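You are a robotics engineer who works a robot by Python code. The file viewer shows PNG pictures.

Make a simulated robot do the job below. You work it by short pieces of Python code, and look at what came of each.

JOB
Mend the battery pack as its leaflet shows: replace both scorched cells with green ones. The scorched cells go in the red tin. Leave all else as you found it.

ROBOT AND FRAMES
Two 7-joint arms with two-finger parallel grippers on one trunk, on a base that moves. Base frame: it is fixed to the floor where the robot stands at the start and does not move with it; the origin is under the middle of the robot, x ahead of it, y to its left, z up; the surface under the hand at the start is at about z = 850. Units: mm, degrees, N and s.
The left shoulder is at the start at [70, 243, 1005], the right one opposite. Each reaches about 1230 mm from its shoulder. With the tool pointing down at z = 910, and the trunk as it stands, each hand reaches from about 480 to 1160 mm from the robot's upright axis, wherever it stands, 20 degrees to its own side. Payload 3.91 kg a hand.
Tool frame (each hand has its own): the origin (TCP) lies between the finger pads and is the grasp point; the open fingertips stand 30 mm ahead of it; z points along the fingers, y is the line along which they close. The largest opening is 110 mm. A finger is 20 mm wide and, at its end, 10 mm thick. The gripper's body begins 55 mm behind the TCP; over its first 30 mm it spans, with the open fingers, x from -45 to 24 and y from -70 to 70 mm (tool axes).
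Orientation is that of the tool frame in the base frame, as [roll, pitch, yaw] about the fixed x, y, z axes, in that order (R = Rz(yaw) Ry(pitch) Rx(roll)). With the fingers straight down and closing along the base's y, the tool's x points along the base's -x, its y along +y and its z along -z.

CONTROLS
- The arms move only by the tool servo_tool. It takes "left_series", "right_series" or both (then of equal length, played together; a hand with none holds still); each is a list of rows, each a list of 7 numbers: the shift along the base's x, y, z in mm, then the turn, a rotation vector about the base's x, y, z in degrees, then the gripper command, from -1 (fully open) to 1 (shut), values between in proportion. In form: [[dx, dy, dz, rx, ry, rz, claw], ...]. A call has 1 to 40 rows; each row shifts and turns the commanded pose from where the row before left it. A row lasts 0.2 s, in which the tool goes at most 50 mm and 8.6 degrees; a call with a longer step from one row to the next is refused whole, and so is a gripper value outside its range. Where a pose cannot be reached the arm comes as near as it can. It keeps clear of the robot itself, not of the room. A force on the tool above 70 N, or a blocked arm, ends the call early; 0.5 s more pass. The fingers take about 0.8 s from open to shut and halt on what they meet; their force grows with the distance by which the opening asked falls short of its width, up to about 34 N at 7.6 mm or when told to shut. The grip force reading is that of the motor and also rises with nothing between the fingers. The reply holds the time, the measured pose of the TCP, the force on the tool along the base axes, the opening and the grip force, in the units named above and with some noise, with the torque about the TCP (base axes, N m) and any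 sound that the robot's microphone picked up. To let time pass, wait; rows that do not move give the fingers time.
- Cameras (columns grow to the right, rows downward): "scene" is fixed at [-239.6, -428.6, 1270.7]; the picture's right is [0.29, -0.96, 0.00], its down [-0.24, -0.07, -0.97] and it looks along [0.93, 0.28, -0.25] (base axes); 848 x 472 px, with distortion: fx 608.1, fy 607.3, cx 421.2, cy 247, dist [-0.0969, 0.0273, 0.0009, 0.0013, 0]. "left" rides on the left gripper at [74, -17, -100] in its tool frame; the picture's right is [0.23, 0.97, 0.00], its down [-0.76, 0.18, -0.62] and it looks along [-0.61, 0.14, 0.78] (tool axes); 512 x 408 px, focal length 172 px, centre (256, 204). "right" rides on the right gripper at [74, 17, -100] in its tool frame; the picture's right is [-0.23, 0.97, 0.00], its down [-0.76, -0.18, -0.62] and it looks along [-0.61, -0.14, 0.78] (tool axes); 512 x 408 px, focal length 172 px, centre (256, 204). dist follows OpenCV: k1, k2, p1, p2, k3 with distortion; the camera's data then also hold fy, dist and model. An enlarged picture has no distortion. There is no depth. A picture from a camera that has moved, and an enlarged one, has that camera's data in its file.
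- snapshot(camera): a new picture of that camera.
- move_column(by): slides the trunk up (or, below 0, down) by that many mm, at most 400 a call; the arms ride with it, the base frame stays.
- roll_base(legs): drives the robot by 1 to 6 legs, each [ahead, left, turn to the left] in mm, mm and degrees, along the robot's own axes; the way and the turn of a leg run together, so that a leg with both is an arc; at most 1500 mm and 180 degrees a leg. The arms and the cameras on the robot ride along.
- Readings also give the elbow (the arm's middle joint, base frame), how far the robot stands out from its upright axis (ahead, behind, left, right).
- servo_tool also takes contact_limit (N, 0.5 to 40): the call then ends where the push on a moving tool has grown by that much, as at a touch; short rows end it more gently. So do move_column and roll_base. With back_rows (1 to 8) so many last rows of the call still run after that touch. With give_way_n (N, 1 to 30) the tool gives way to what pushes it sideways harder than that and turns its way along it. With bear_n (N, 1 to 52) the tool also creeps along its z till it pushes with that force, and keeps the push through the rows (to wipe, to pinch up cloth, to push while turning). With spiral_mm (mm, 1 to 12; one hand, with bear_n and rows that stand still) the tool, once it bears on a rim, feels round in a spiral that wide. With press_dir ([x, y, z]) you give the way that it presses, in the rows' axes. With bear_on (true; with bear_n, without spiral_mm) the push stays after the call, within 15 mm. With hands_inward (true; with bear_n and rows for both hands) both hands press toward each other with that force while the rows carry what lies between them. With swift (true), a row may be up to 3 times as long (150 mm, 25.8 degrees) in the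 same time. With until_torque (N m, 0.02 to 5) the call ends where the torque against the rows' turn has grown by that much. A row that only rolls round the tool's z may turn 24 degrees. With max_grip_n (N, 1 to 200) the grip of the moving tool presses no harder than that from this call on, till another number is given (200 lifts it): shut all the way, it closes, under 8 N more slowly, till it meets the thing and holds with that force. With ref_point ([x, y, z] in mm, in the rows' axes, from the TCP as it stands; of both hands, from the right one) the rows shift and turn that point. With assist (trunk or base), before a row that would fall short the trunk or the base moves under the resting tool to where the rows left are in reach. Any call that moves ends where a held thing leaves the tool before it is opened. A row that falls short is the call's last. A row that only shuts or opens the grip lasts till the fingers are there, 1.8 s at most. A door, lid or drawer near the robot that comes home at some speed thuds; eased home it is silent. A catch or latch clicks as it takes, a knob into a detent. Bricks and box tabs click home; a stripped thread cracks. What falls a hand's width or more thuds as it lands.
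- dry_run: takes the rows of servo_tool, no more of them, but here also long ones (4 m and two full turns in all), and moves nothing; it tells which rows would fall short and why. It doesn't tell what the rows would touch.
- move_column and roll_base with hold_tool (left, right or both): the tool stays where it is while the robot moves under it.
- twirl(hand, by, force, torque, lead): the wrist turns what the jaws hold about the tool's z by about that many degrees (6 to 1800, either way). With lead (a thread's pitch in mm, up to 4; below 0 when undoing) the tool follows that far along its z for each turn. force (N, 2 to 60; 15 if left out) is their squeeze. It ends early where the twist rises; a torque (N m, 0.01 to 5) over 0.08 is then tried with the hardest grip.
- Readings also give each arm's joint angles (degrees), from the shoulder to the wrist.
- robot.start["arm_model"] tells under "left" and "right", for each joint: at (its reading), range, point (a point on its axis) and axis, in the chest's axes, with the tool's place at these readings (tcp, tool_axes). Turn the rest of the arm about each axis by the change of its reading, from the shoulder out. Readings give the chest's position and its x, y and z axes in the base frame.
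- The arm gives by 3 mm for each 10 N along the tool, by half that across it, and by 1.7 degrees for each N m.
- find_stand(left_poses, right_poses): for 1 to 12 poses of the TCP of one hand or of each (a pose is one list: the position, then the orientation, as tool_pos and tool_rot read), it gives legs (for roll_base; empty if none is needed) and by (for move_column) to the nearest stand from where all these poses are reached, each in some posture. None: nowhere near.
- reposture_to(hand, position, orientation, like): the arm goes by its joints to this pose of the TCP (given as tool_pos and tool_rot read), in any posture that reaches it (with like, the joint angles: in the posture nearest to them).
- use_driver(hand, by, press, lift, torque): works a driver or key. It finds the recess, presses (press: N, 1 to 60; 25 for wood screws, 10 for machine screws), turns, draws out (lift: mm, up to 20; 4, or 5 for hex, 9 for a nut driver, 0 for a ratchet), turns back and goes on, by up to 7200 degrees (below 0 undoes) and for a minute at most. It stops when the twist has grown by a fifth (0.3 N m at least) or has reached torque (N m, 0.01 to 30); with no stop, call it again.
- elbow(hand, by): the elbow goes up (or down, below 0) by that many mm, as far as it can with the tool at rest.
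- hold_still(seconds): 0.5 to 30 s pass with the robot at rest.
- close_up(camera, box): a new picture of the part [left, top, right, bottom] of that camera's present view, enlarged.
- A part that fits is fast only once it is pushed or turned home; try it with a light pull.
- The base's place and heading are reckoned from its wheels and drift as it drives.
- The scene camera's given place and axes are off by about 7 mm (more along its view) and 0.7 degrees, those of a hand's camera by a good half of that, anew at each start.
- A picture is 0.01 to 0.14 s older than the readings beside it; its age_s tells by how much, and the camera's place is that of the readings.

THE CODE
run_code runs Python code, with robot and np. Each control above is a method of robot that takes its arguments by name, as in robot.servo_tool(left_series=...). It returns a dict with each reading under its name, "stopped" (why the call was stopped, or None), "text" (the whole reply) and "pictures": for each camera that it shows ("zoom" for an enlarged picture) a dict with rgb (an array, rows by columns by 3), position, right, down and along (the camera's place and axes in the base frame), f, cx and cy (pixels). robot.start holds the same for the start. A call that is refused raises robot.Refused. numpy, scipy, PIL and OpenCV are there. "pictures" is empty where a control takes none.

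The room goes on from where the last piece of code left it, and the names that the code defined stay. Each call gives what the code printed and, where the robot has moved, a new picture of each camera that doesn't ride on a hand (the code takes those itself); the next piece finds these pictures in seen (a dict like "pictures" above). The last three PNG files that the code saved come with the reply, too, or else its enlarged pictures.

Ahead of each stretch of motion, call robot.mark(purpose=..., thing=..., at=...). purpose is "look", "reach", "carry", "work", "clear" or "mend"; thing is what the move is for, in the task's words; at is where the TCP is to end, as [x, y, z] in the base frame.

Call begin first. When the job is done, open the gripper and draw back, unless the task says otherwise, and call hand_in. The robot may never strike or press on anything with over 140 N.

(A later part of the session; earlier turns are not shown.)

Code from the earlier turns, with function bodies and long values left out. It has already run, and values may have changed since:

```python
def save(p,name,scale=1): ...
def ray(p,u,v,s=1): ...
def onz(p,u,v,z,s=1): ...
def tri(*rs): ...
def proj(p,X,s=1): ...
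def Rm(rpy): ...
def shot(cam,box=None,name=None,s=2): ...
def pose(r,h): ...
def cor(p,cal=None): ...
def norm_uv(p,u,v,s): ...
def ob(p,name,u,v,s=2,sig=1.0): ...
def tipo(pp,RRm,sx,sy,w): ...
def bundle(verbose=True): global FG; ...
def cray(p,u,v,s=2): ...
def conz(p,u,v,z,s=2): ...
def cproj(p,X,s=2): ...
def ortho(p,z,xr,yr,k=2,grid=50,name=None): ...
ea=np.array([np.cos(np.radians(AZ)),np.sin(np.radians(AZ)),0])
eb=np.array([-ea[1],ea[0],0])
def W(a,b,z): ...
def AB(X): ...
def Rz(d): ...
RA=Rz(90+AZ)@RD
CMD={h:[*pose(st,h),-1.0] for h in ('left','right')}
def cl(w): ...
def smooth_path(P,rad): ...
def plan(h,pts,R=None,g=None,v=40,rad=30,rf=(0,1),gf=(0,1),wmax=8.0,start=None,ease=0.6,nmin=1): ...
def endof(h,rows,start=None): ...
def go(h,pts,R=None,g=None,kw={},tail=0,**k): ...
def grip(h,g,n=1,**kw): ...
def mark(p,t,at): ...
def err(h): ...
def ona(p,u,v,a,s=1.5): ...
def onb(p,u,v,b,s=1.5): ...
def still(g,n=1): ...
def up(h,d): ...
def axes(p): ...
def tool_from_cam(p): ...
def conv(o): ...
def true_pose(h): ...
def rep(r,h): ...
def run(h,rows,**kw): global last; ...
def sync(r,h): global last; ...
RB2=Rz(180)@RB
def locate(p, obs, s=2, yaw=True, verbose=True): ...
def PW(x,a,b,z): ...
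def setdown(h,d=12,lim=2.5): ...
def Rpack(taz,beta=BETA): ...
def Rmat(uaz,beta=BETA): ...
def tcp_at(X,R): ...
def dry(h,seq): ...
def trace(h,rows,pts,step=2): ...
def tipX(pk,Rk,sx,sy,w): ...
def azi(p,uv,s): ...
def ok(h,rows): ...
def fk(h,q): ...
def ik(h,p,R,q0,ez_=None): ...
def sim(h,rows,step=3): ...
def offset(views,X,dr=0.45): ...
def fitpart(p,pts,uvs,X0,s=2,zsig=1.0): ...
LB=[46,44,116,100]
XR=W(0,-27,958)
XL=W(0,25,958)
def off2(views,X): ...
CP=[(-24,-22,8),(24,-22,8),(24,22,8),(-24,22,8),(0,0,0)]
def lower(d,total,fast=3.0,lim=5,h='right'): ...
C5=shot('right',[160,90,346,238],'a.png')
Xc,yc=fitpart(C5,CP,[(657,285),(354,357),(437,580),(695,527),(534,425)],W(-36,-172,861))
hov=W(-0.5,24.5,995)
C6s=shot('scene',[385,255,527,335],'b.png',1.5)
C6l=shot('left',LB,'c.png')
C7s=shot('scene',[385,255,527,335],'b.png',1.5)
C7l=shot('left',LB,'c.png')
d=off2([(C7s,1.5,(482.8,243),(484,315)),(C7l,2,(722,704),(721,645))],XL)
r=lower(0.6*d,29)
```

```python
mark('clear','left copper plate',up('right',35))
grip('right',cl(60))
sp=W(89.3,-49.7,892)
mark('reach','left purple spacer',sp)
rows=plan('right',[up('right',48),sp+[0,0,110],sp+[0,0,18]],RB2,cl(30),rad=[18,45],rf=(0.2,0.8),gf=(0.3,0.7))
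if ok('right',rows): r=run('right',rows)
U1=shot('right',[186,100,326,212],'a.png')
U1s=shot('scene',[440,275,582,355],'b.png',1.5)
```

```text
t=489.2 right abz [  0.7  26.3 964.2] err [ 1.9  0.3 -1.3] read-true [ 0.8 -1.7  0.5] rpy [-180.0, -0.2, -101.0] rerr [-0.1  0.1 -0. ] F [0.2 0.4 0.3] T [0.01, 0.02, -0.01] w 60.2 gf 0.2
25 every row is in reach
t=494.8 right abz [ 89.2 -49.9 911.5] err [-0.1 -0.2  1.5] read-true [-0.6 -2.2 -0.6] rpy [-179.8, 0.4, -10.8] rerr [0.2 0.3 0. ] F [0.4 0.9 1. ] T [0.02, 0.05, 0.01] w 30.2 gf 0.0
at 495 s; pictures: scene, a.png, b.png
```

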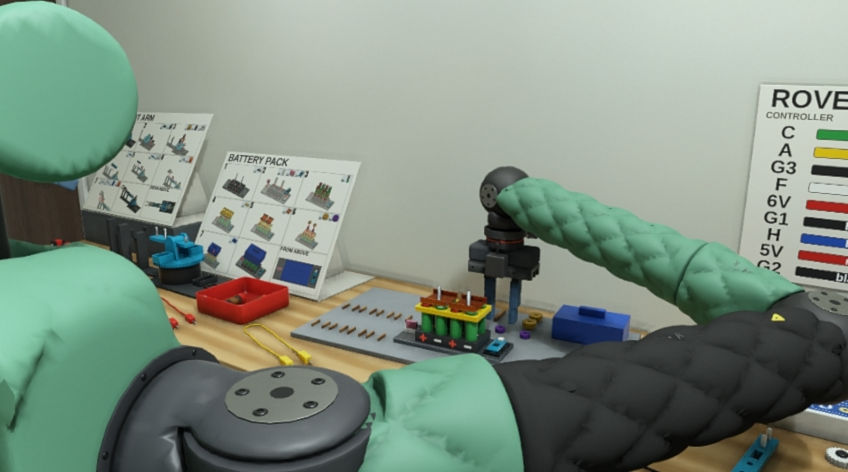

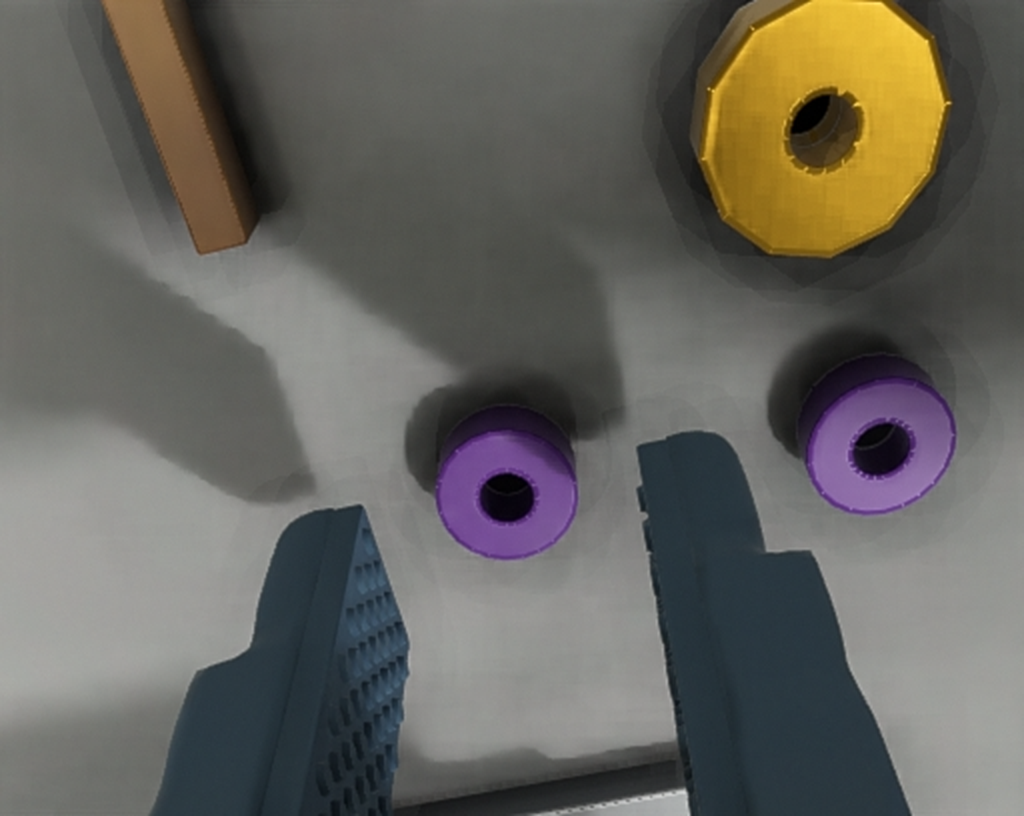

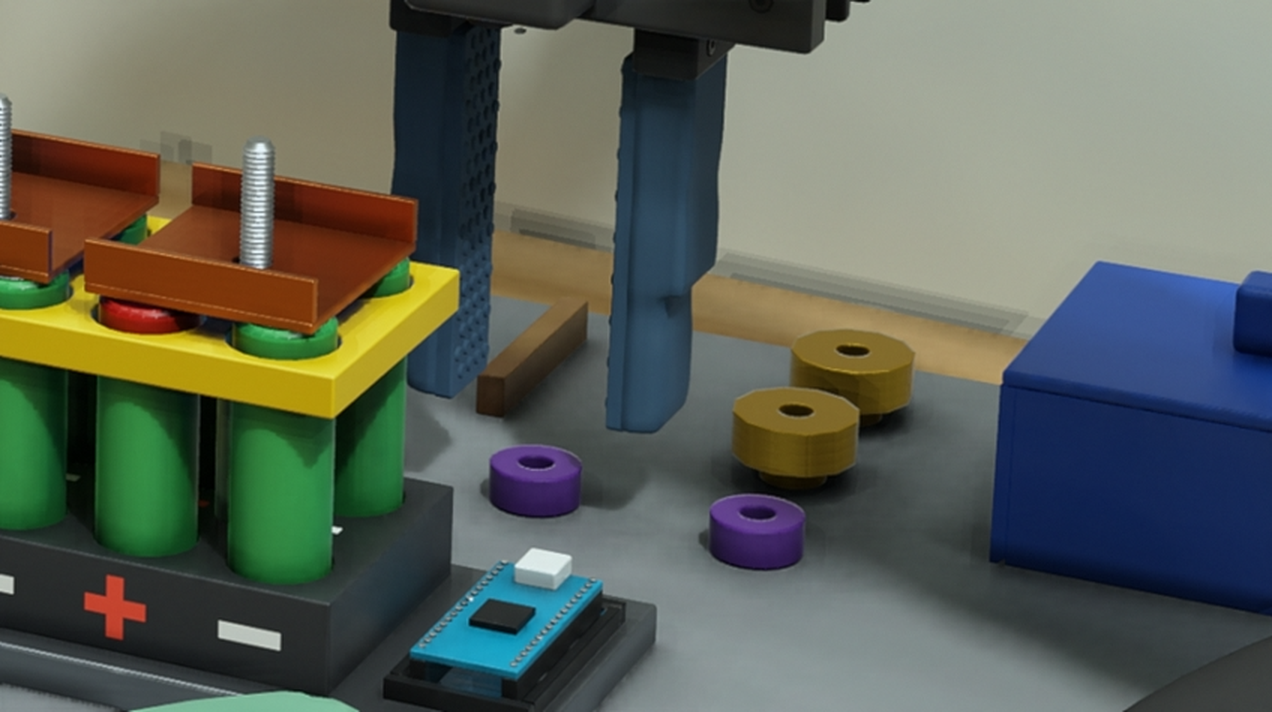

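```python
def reltri(H,S,w,tips,pairs):
    pk,Rk=tool_from_cam(H)
    d=np.mean([cproj(S,tipX(pk,Rk,sx,sy,w),1.5)-np.array(uv) for (sx,sy),uv in tips.items()],0); out=[]
    for a_,b_ in pairs:
        X,e=tri(cray(H,*a_),cray(S,*(np.array(b_)+d),1.5)); print('px',d,'at',AB(X),e); out.append(X)
    return out
Xs,Xs2,Xn=reltri(U1,U1s,30.2,{(-1,-1):(449,396),(-1,1):(607,428)},[((508,497),(536,462)),((882,448),(757,513)),((824,130),(795,410))])
r=go('right',[Xs+[0,0,24.3]],RB2,v=5,ease=0.3,kw=dict(contact_limit=4))
r=grip('right',1,max_grip_n=15)
mark('carry','left purple spacer',W(0,25,967))
hov=W(-0.3,25,995)
if 16<r['right_width']<19:
    r=go('right',[up('right',125),hov+[0,0,22],hov],RB2,rad=[35,18])
U2=shot('right',[186,100,326,212],'a.png')
U2s=shot('scene',[385,255,527,335],'b.png',1.5)
U2l=shot('left',LB,'c.png')
```

```text
px [-4.4  1. ] at [ 89.  -48.5 867.2] [0. 0.]
px [-4.4  1. ] at [ 84.8 -94.8 867.1] [0.3 0.3]
px [-4.4  1. ] at [124.3 -89.5 873. ] [0.3 0.3]
t=496.5 right abz [ 88.6 -49.1 890. ] err [-0.4 -0.7 -1.5] read-true [ 0.8 -0.6  0.7] rpy [180.0, -0.2, -10.8] rerr [-0.3 -0.3  0.1] F [-0.7 -0.3  0.2] T [0.02, 0.01, -0.01] w 30.2 gf 0.0
t=498.0 right abz [ 89.5 -47.3 890.5] err [0.9 1.8 0.5] read-true [ 0.3 -2.1  0. ] rpy [179.7, -0.1, -10.8] rerr [-0.1  0.3 -0. ] F [-0.1 -0.   0.1] T [0.0, 0.02, -0.02] w 17.2 gf 12.8
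t=500.2 right abz [ -1.2  23.2 995.6] err [-0.9 -1.8  0.6] read-true [ 0.9 -0.8  0.7] rpy [-179.8, -0.3, -10.8] rerr [ 0.2 -0.3 -0. ] F [ 0.2 -0.1  0. ] T [0.01, 0.01, -0.03] w 17.1 gf 13.1
at 500 s; pictures: scene, a.png, b.png, c.png
```

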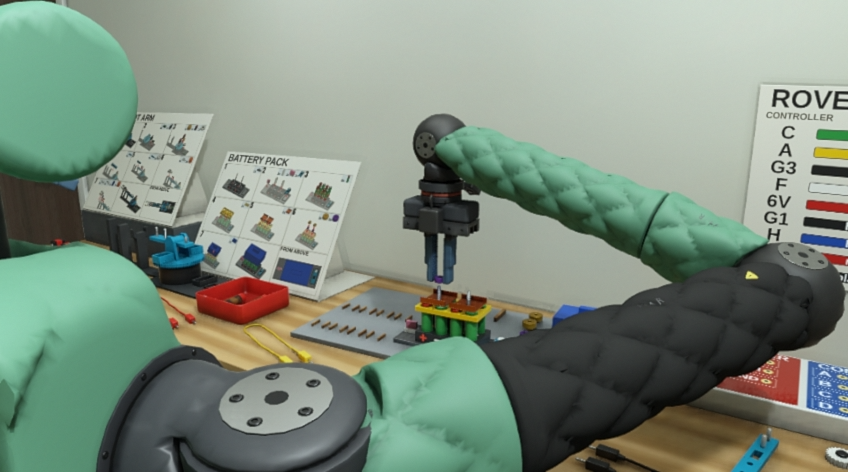

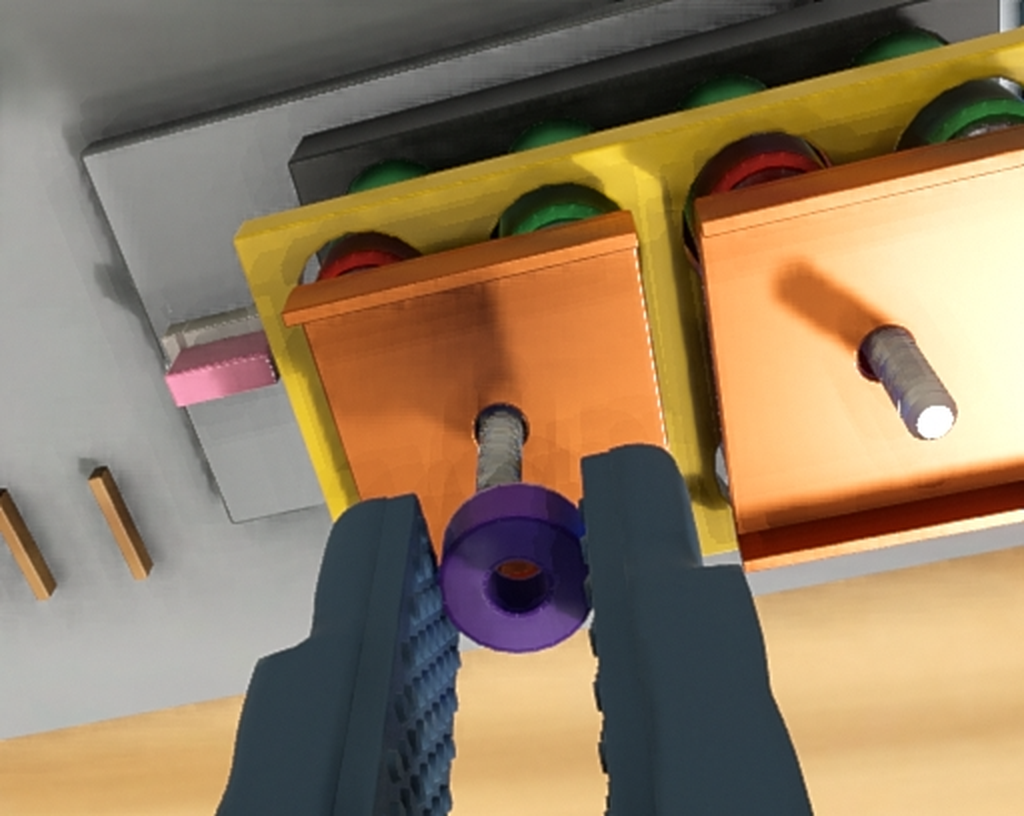

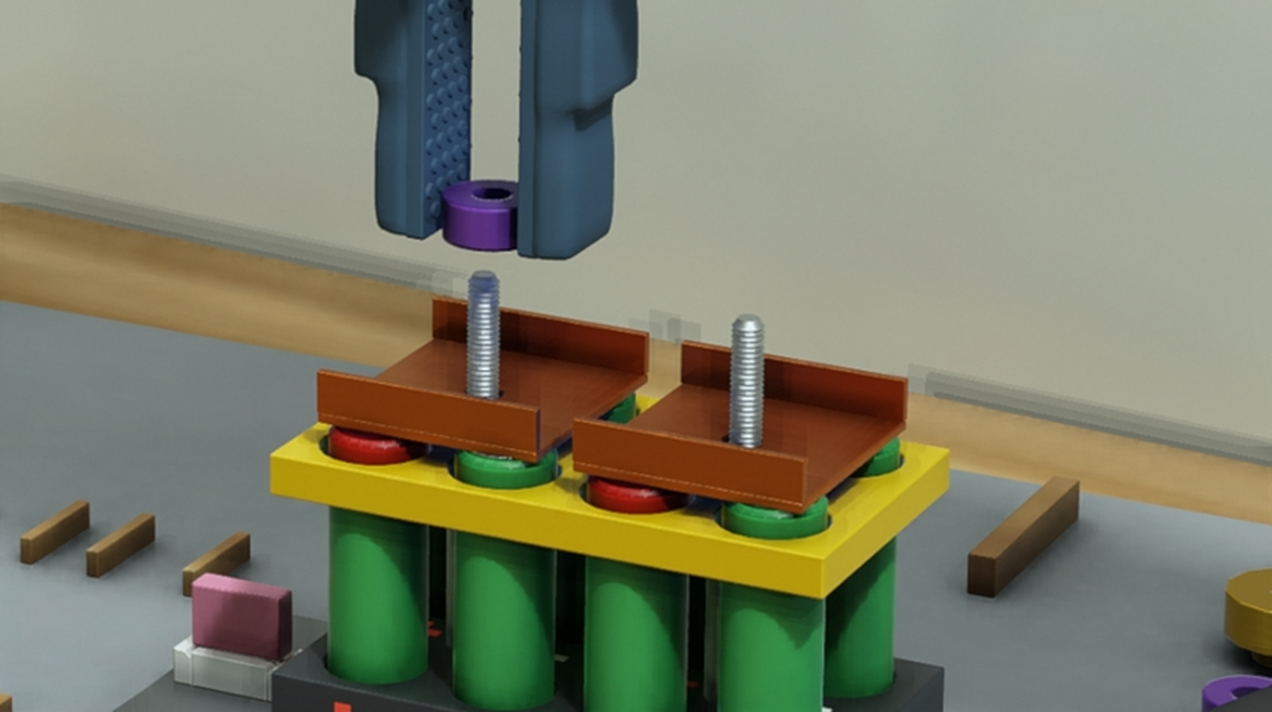

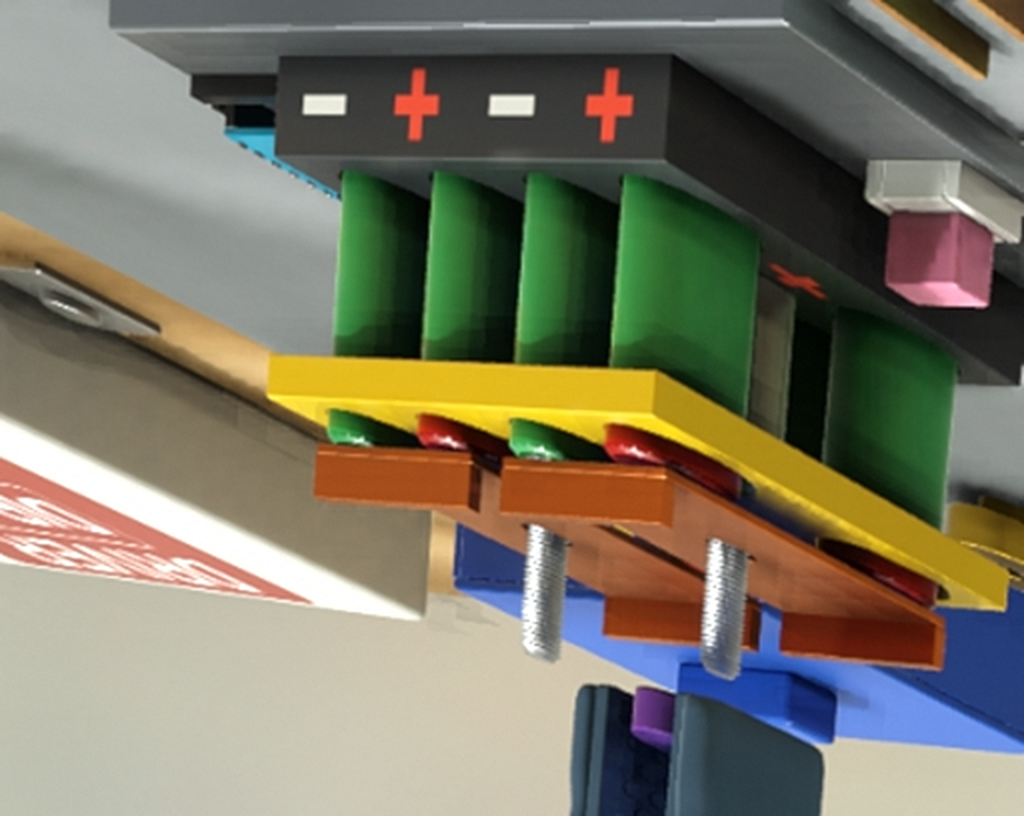

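```python
def off3(views,X):
    A=[];B=[]
    for v in views:
        p,s,ce,ho=v[:4]; ac=azi(p,ce,s); ah=azi(p,ho,s); D=np.linalg.norm((X-cor(p)['position'])[:2]); b=(ah-ac)*D
        if len(v)>4: b-=np.sign(b)*v[4]
        A.append([-np.sin(ah),np.cos(ah)]); B.append(b)
    d=np.linalg.lstsq(np.array(A),np.array(B),rcond=None)[0]; e=np.array(A)@d-B; d=np.array([*d,0]); print('lateral',np.round(B,2).tolist(),'resid',np.round(e,2).tolist(),'shift ab',round(d@ea,2),round(d@eb,2)); return d
d=off3([(U2s,1.5,(491.5,193),(484,290)),(U2,2,(518,590),(499.5,470)),(U2l,2,(632,705),(721,660),8.9)],XL)
r=go('right',[CMD['right'][0]+0.9*d+[0,0,-3]],v=3,tail=1)
U3=shot('right',[186,100,326,212],'a.png')
U3s=shot('scene',[385,255,527,335],'b.png',1.5)
U3l=shot('left',LB,'c.png')
```

```text
lateral [1.24, -2.46, 2.9] resid [-0.12, -0.17, -0.11] shift ab 1.95 2.19
t=500.8 right abz [  0.7  25.6 993.5] err [0.2 0.4 0.9] read-true [ 0.5 -1.  -0.4] rpy [-179.9, -0.3, -10.8] rerr [-0.   0.2  0.1] F [-0.6  0.2 -0.2] T [0.01, -0.01, 0.01] w 17.1 gf 12.5
at 501 s; pictures: scene, a.png, b.png, c.png
```

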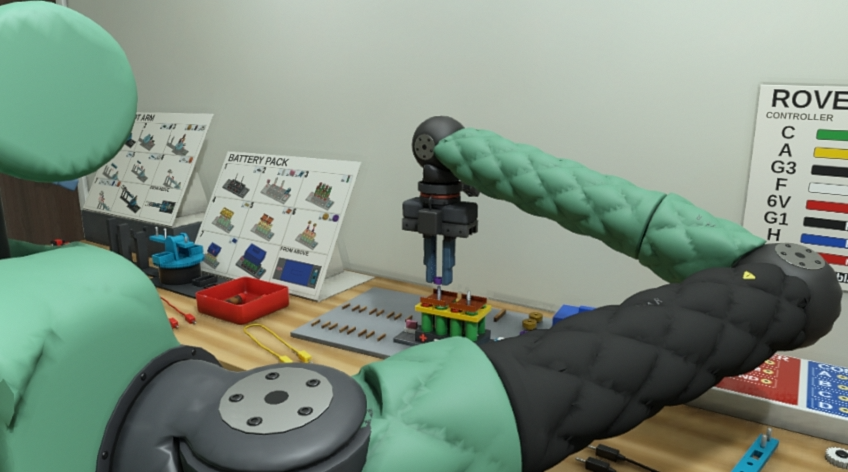

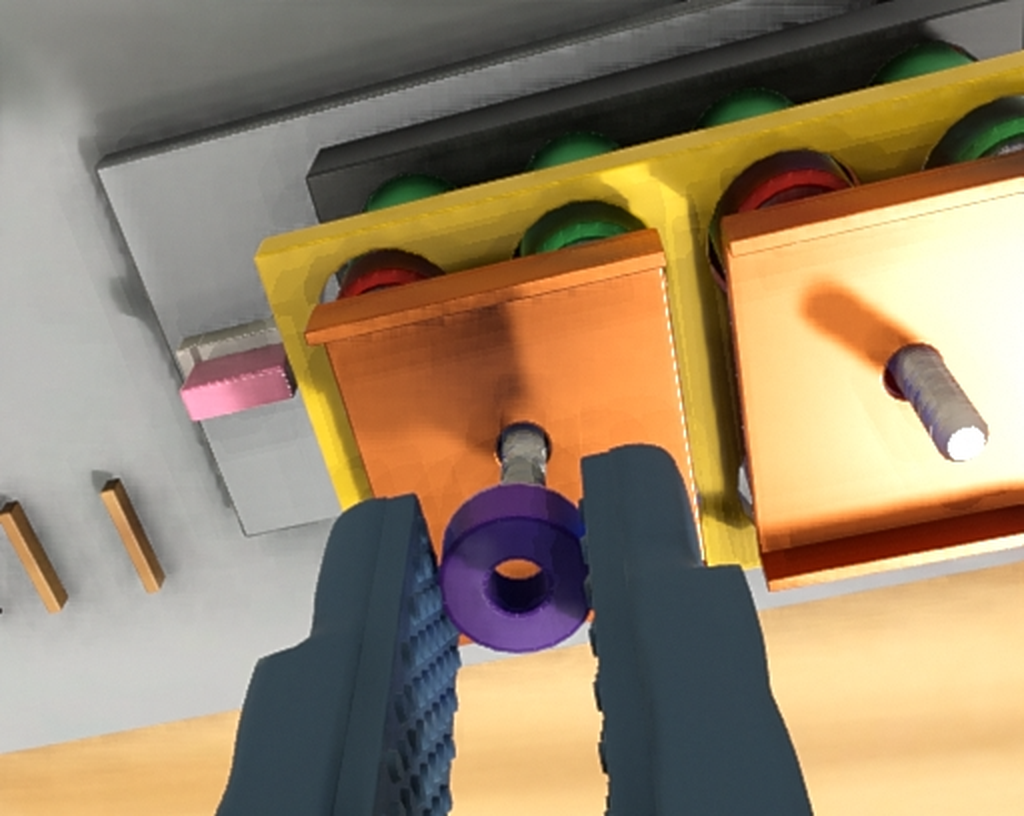

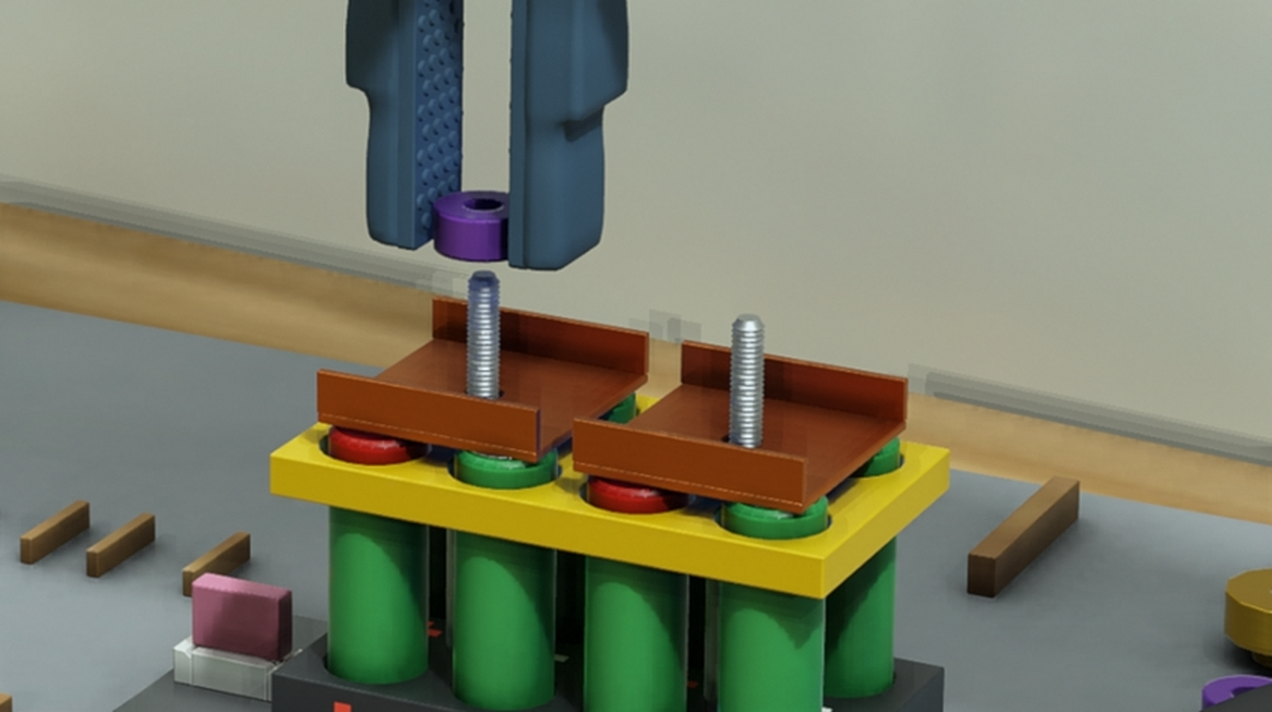

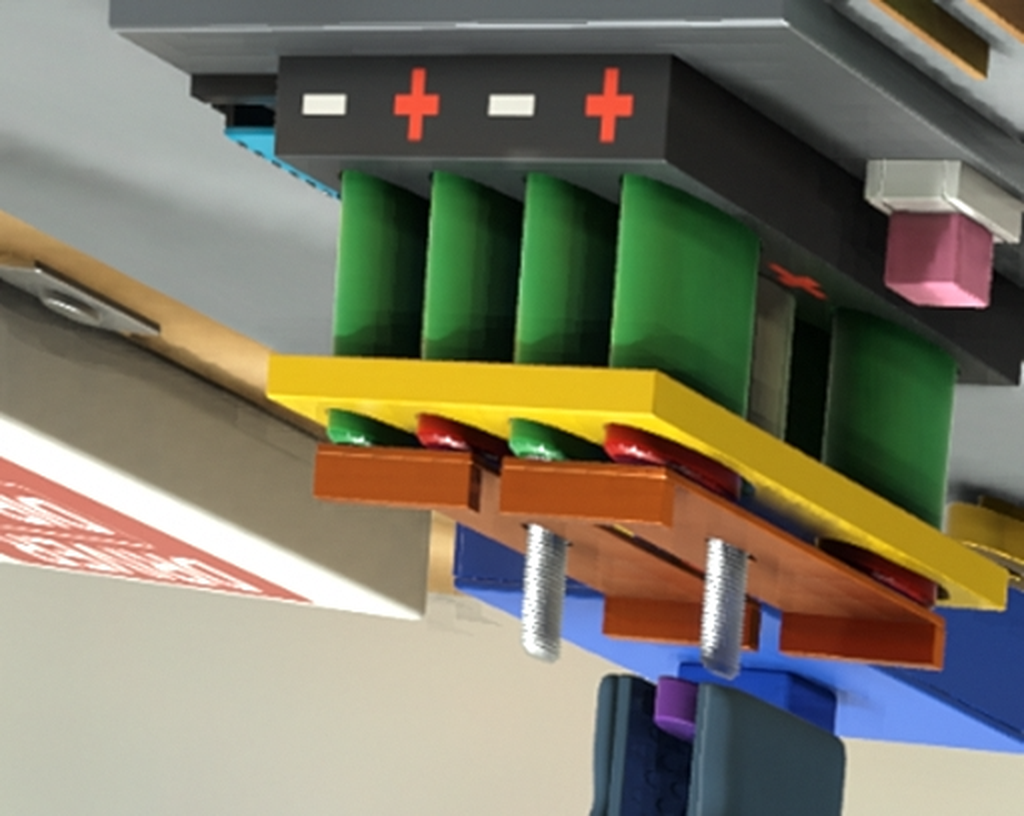

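```python
d=off3([(U3s,1.5,(482.5,204),(484,290)),(U3,2,(518,590),(523.5,470)),(U3l,2,(655,700),(721,660),8.9)],XL)
r=lower(0.6*d,27.5)
U4=shot('right',[186,100,326,212],'a.png')
U4s=shot('scene',[385,255,527,335],'b.png',1.5)
```

```text
lateral [-0.37, 0.74, -0.18] resid [-0.14, -0.18, -0.11] shift ab -0.01 -0.56
t=504.8 right abz [  0.2  24.3 964.6] err [-0.5 -1.   7.5] read-true [0.5 0.4 1.3] rpy [-179.8, -0.4, -10.8] rerr [ 0.  -0.1 -0. ] F [0.8 0.4 0.3] T [0.05, 0.0, 0.01] w 17.1 gf 12.9
    ["stopped in row 17 (right hand): the force on the tool changed by as much as was asked; the commanded pose now lies on the row's line, as far along as the tool got"]
at 505 s; pictures: scene, a.png, b.png
```

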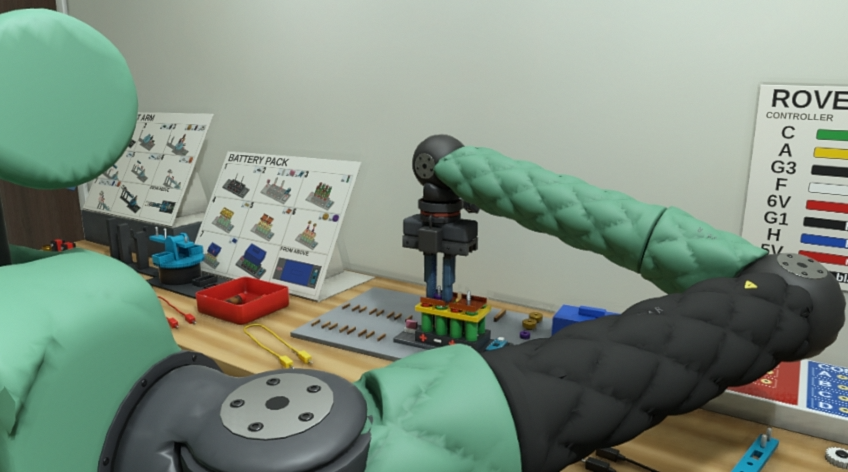

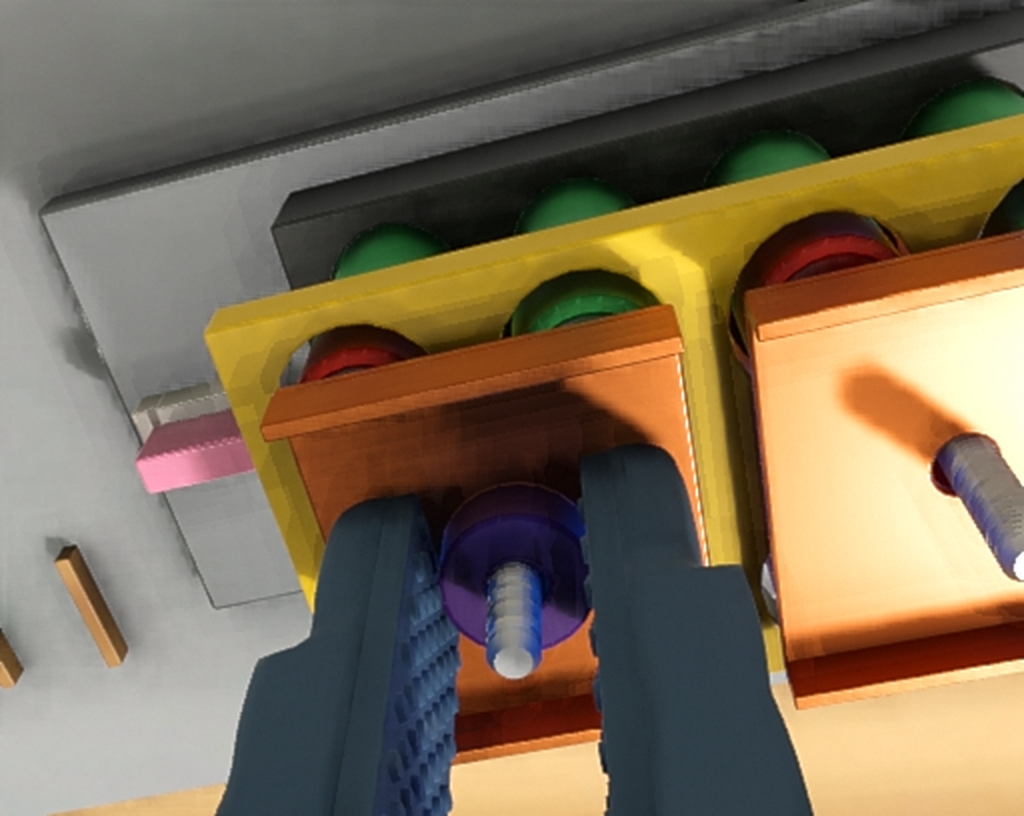

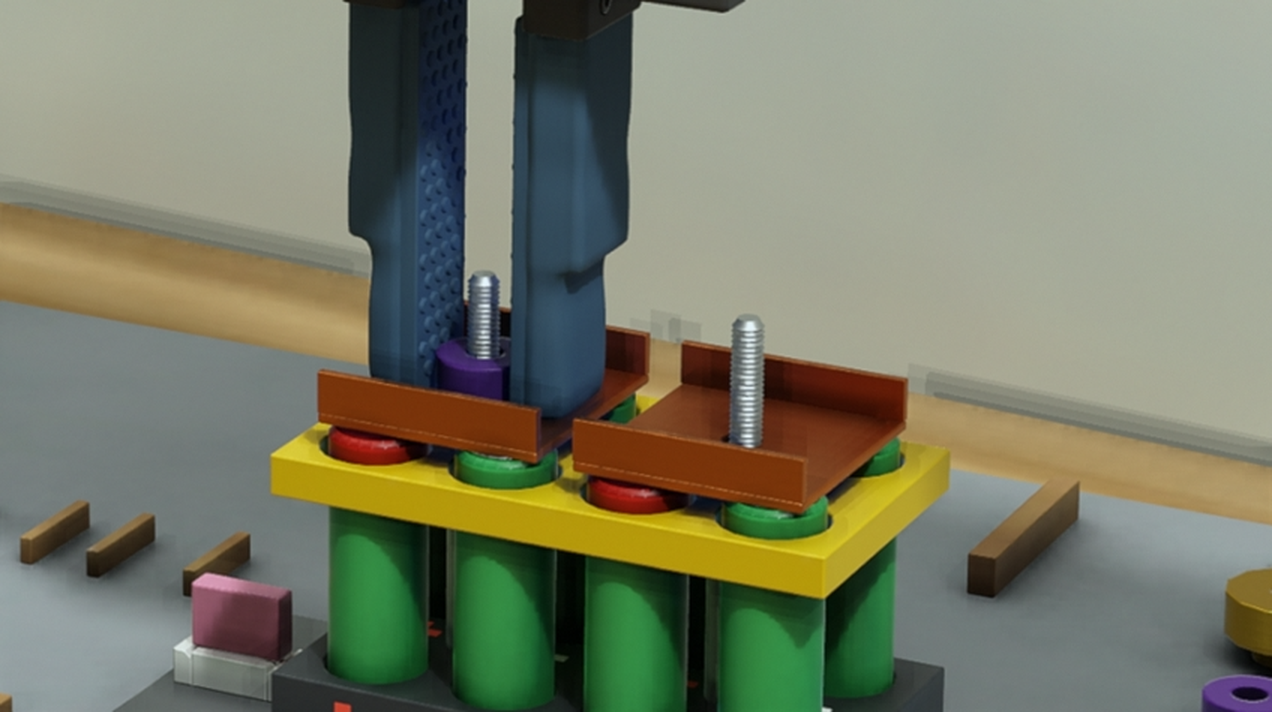

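```python
mark('clear','left purple spacer',up('right',35))
grip('right',cl(30))
sp=W(85.2,-95.5,891.5)
mark('reach','right purple spacer',sp)
r=go('right',[up('right',48),sp+[0,0,112],sp+[0,0,18]],RB2,rad=[18,50])
U5=shot('right',[186,100,326,212],'a.png')
U5s=shot('scene',[440,275,582,355],'b.png',1.5)
```

```text
t=505.3 right abz [  0.8  24.6 965. ] err [0.6 0.3 0.4] read-true [-0.   0.4 -0.4] rpy [-179.9, -0.3, -10.8] rerr [-0.2 -0.  -0.1] F [ 0.6 -0.2  0.9] T [-0.02, -0.02, 0.01] w 30.3 gf 0.1
t=508.6 right abz [ 86.3 -93.5 909.7] err [1.1 2.  0.2] read-true [-0.8 -1.3 -0.9] rpy [-179.8, 0.0, -10.8] rerr [ 0.3 -0.1  0. ] F [ 0.4 -0.8  0.3] T [-0.01, -0.01, 0.02] w 30.3 gf 0.0
at 509 s; pictures: scene, a.png, b.png
```

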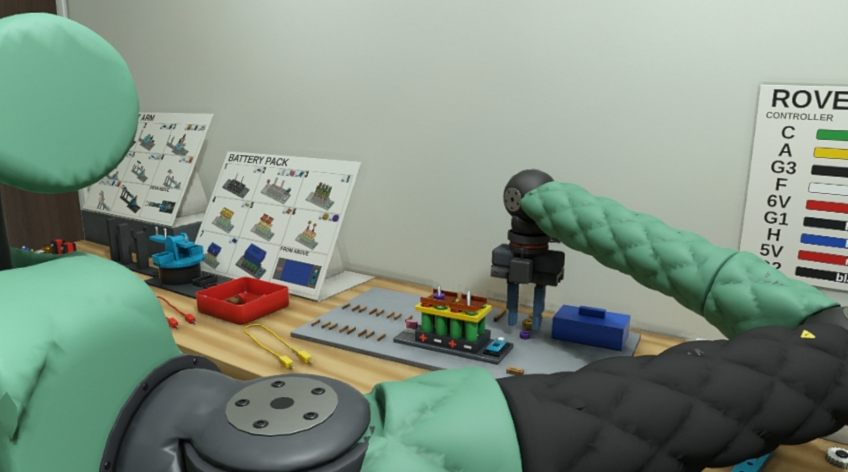

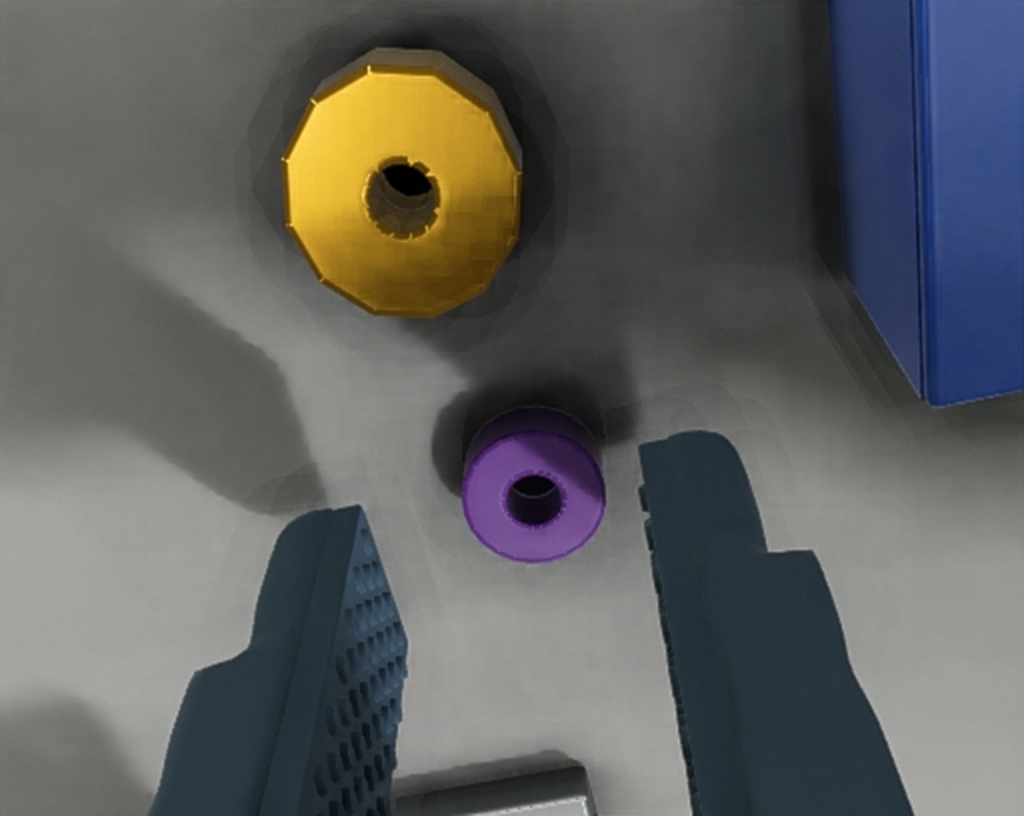

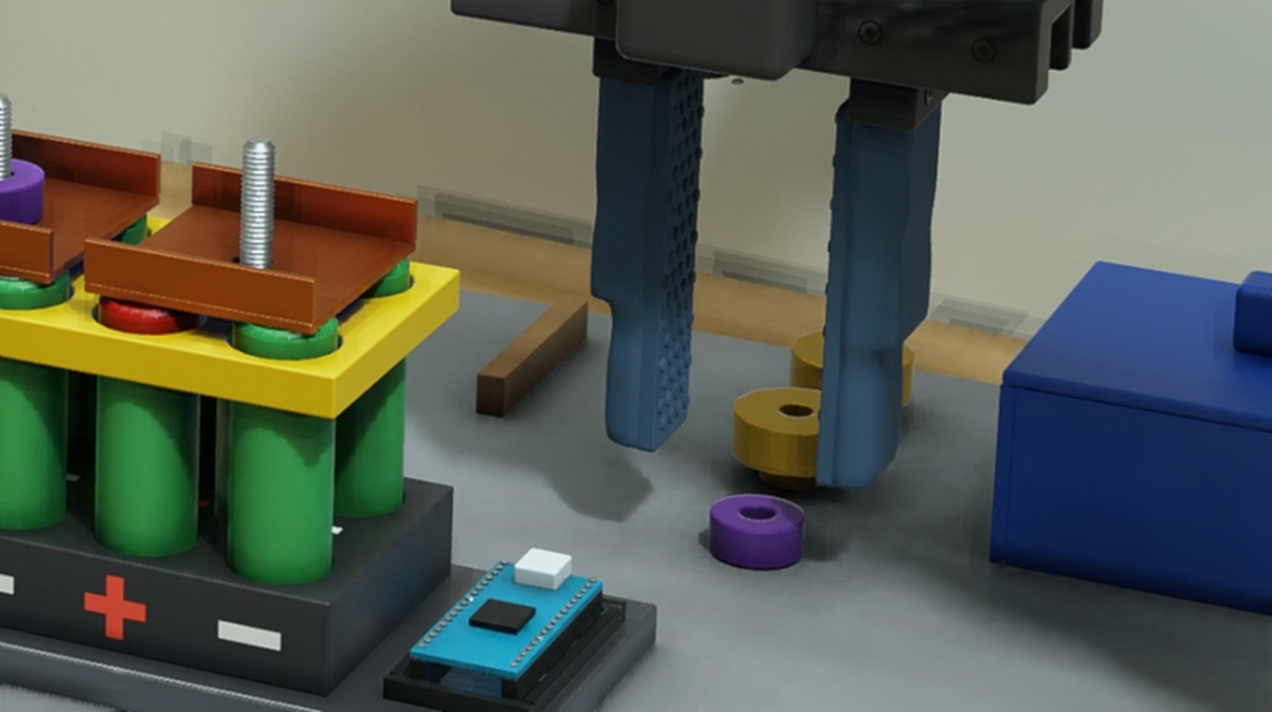

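```python
Xs,Xn=reltri(U5,U5s,30.3,{(-1,-1):(654,450),(-1,1):(817,484)},[((535,500),(757,513)),((402,198),(795,410))])
r=go('right',[Xs+[0,0,24.8]],RB2,v=5,ease=0.3,kw=dict(contact_limit=4))
r=grip('right',1,max_grip_n=15)
mark('carry','right purple spacer',W(0,-27,967))
hov=W(0.3,-26.5,994)
if 16<r['right_width']<19:
    r=go('right',[up('right',125),hov+[0,0,22],hov],RB2,rad=[35,18])
U6=shot('right',[186,100,326,212],'a.png')
U6s=shot('scene',[385,255,527,335],'b.png',1.5)
U6l=shot('left',LB,'c.png')
```

```text
px [ 0.8 -0.4] at [ 86.  -95.2 867. ] [0.1 0.1]
px [ 0.8 -0.4] at [125.6 -89.9 872.8] [0.1 0.1]
t=510.0 right abz [ 84.1 -95.9 892.1] err [-1.9 -0.6  0.3] read-true [ 0.1 -1.9  0.2] rpy [-179.8, 0.0, -10.8] rerr [ 0.2 -0.1  0.1] F [-0.  -0.8  0.1] T [0.02, 0.02, 0.03] w 30.3 gf 0.0
t=511.4 right abz [ 84.6 -97.2 892.3] err [ 0.5 -1.3  0.1] read-true [-0.6 -0.5  0.1] rpy [-179.9, 0.2, -10.8] rerr [-0.1  0.2 -0. ] F [0.2 0.1 0.2] T [-0.02, 0.02, -0.01] w 16.9 gf 13.9
t=513.6 right abz [  0.6 -24.2 993.2] err [ 0.3  2.3 -0.8] read-true [-0.1 -0.3 -0.3] rpy [179.8, 0.0, -11.2] rerr [-0.2 -0.  -0.5] F [-0.2 -0.6  0.2] T [-0.02, -0.03, -0.02] w 16.9 gf 14.4
at 514 s; pictures: scene, a.png, b.png, c.png
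```

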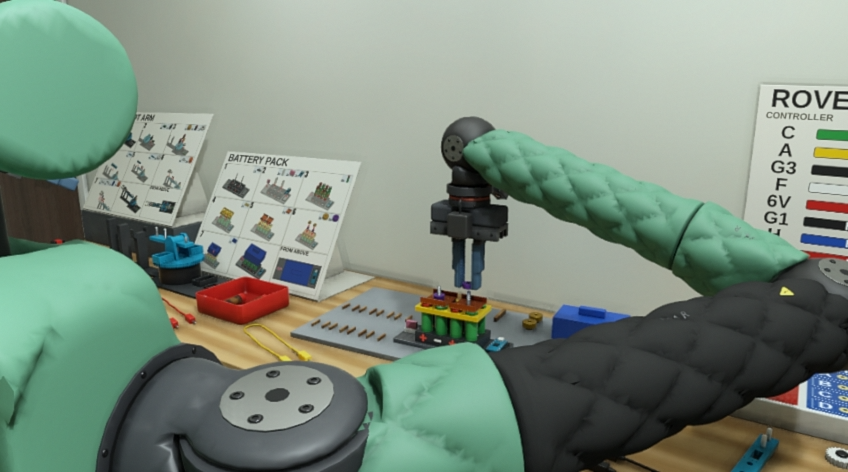

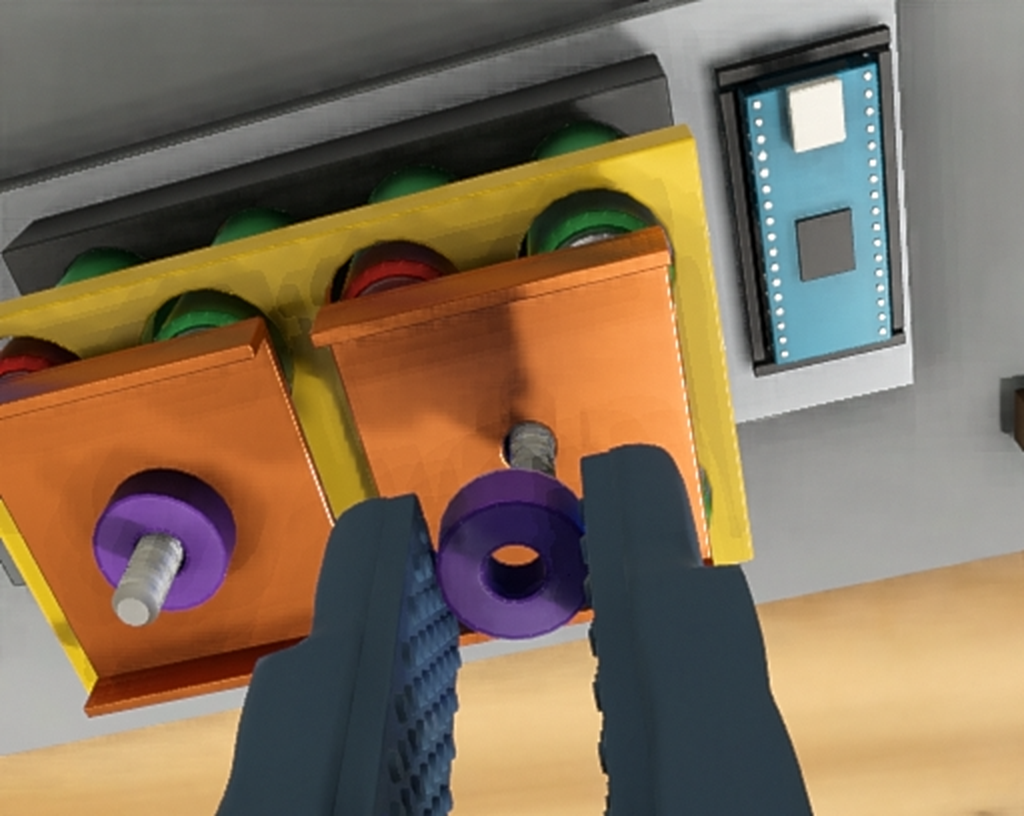

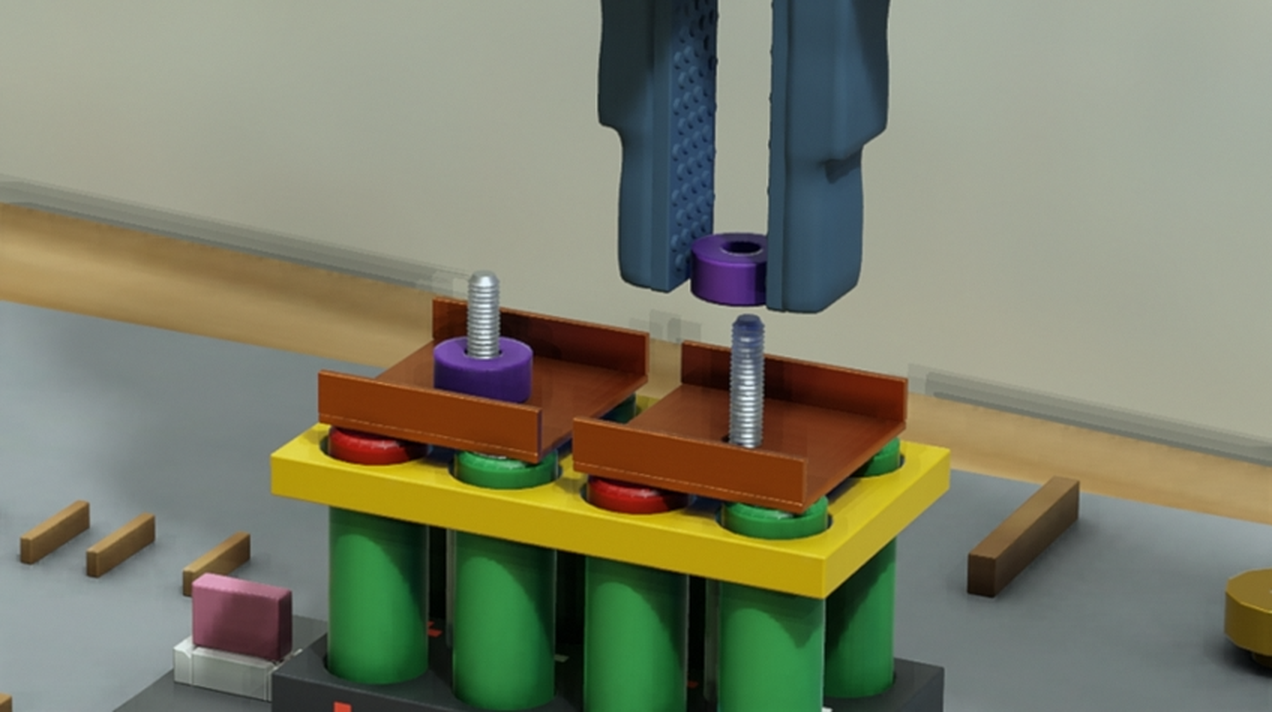

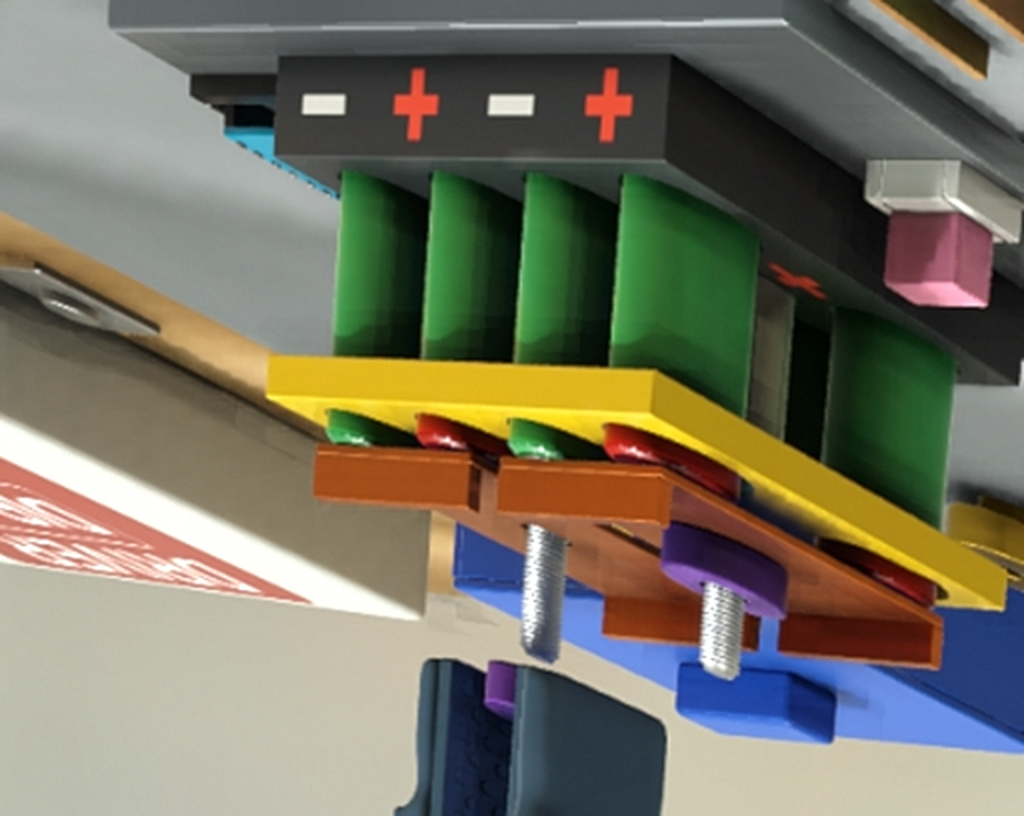

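```python
d=off3([(U6s,1.5,(741,247),(748,335)),(U6,2,(514,576),(533,455)),(U6l,2,(485,685),(541,640),8.9)],XR)
if np.linalg.norm(d)<2.6:
    r=lower(0.8*d,27.5)
U7=shot('right',[186,100,326,212],'a.png')
U7s=shot('scene',[385,255,527,335],'b.png',1.5)
```

```text
lateral [-1.53, 2.69, -1.59] resid [-0.25, -0.32, -0.18] shift ab -0.79 -2.26
t=517.6 right abz [  0.1 -27.5 964.7] err [ 0.2 -1.5  7.9] read-true [ 0.4 -0.4  0.9] rpy [179.9, 0.1, -11.2] rerr [0.  0.1 0. ] F [-0.9 -0.2  1.9] T [-0.01, 0.01, 0.01] w 16.9 gf 14.6
    ["stopped in row 17 (right hand): the force on the tool changed by as much as was asked; the commanded pose now lies on the row's line, as far along as the tool got"]
at 518 s; pictures: scene, a.png, b.png
```

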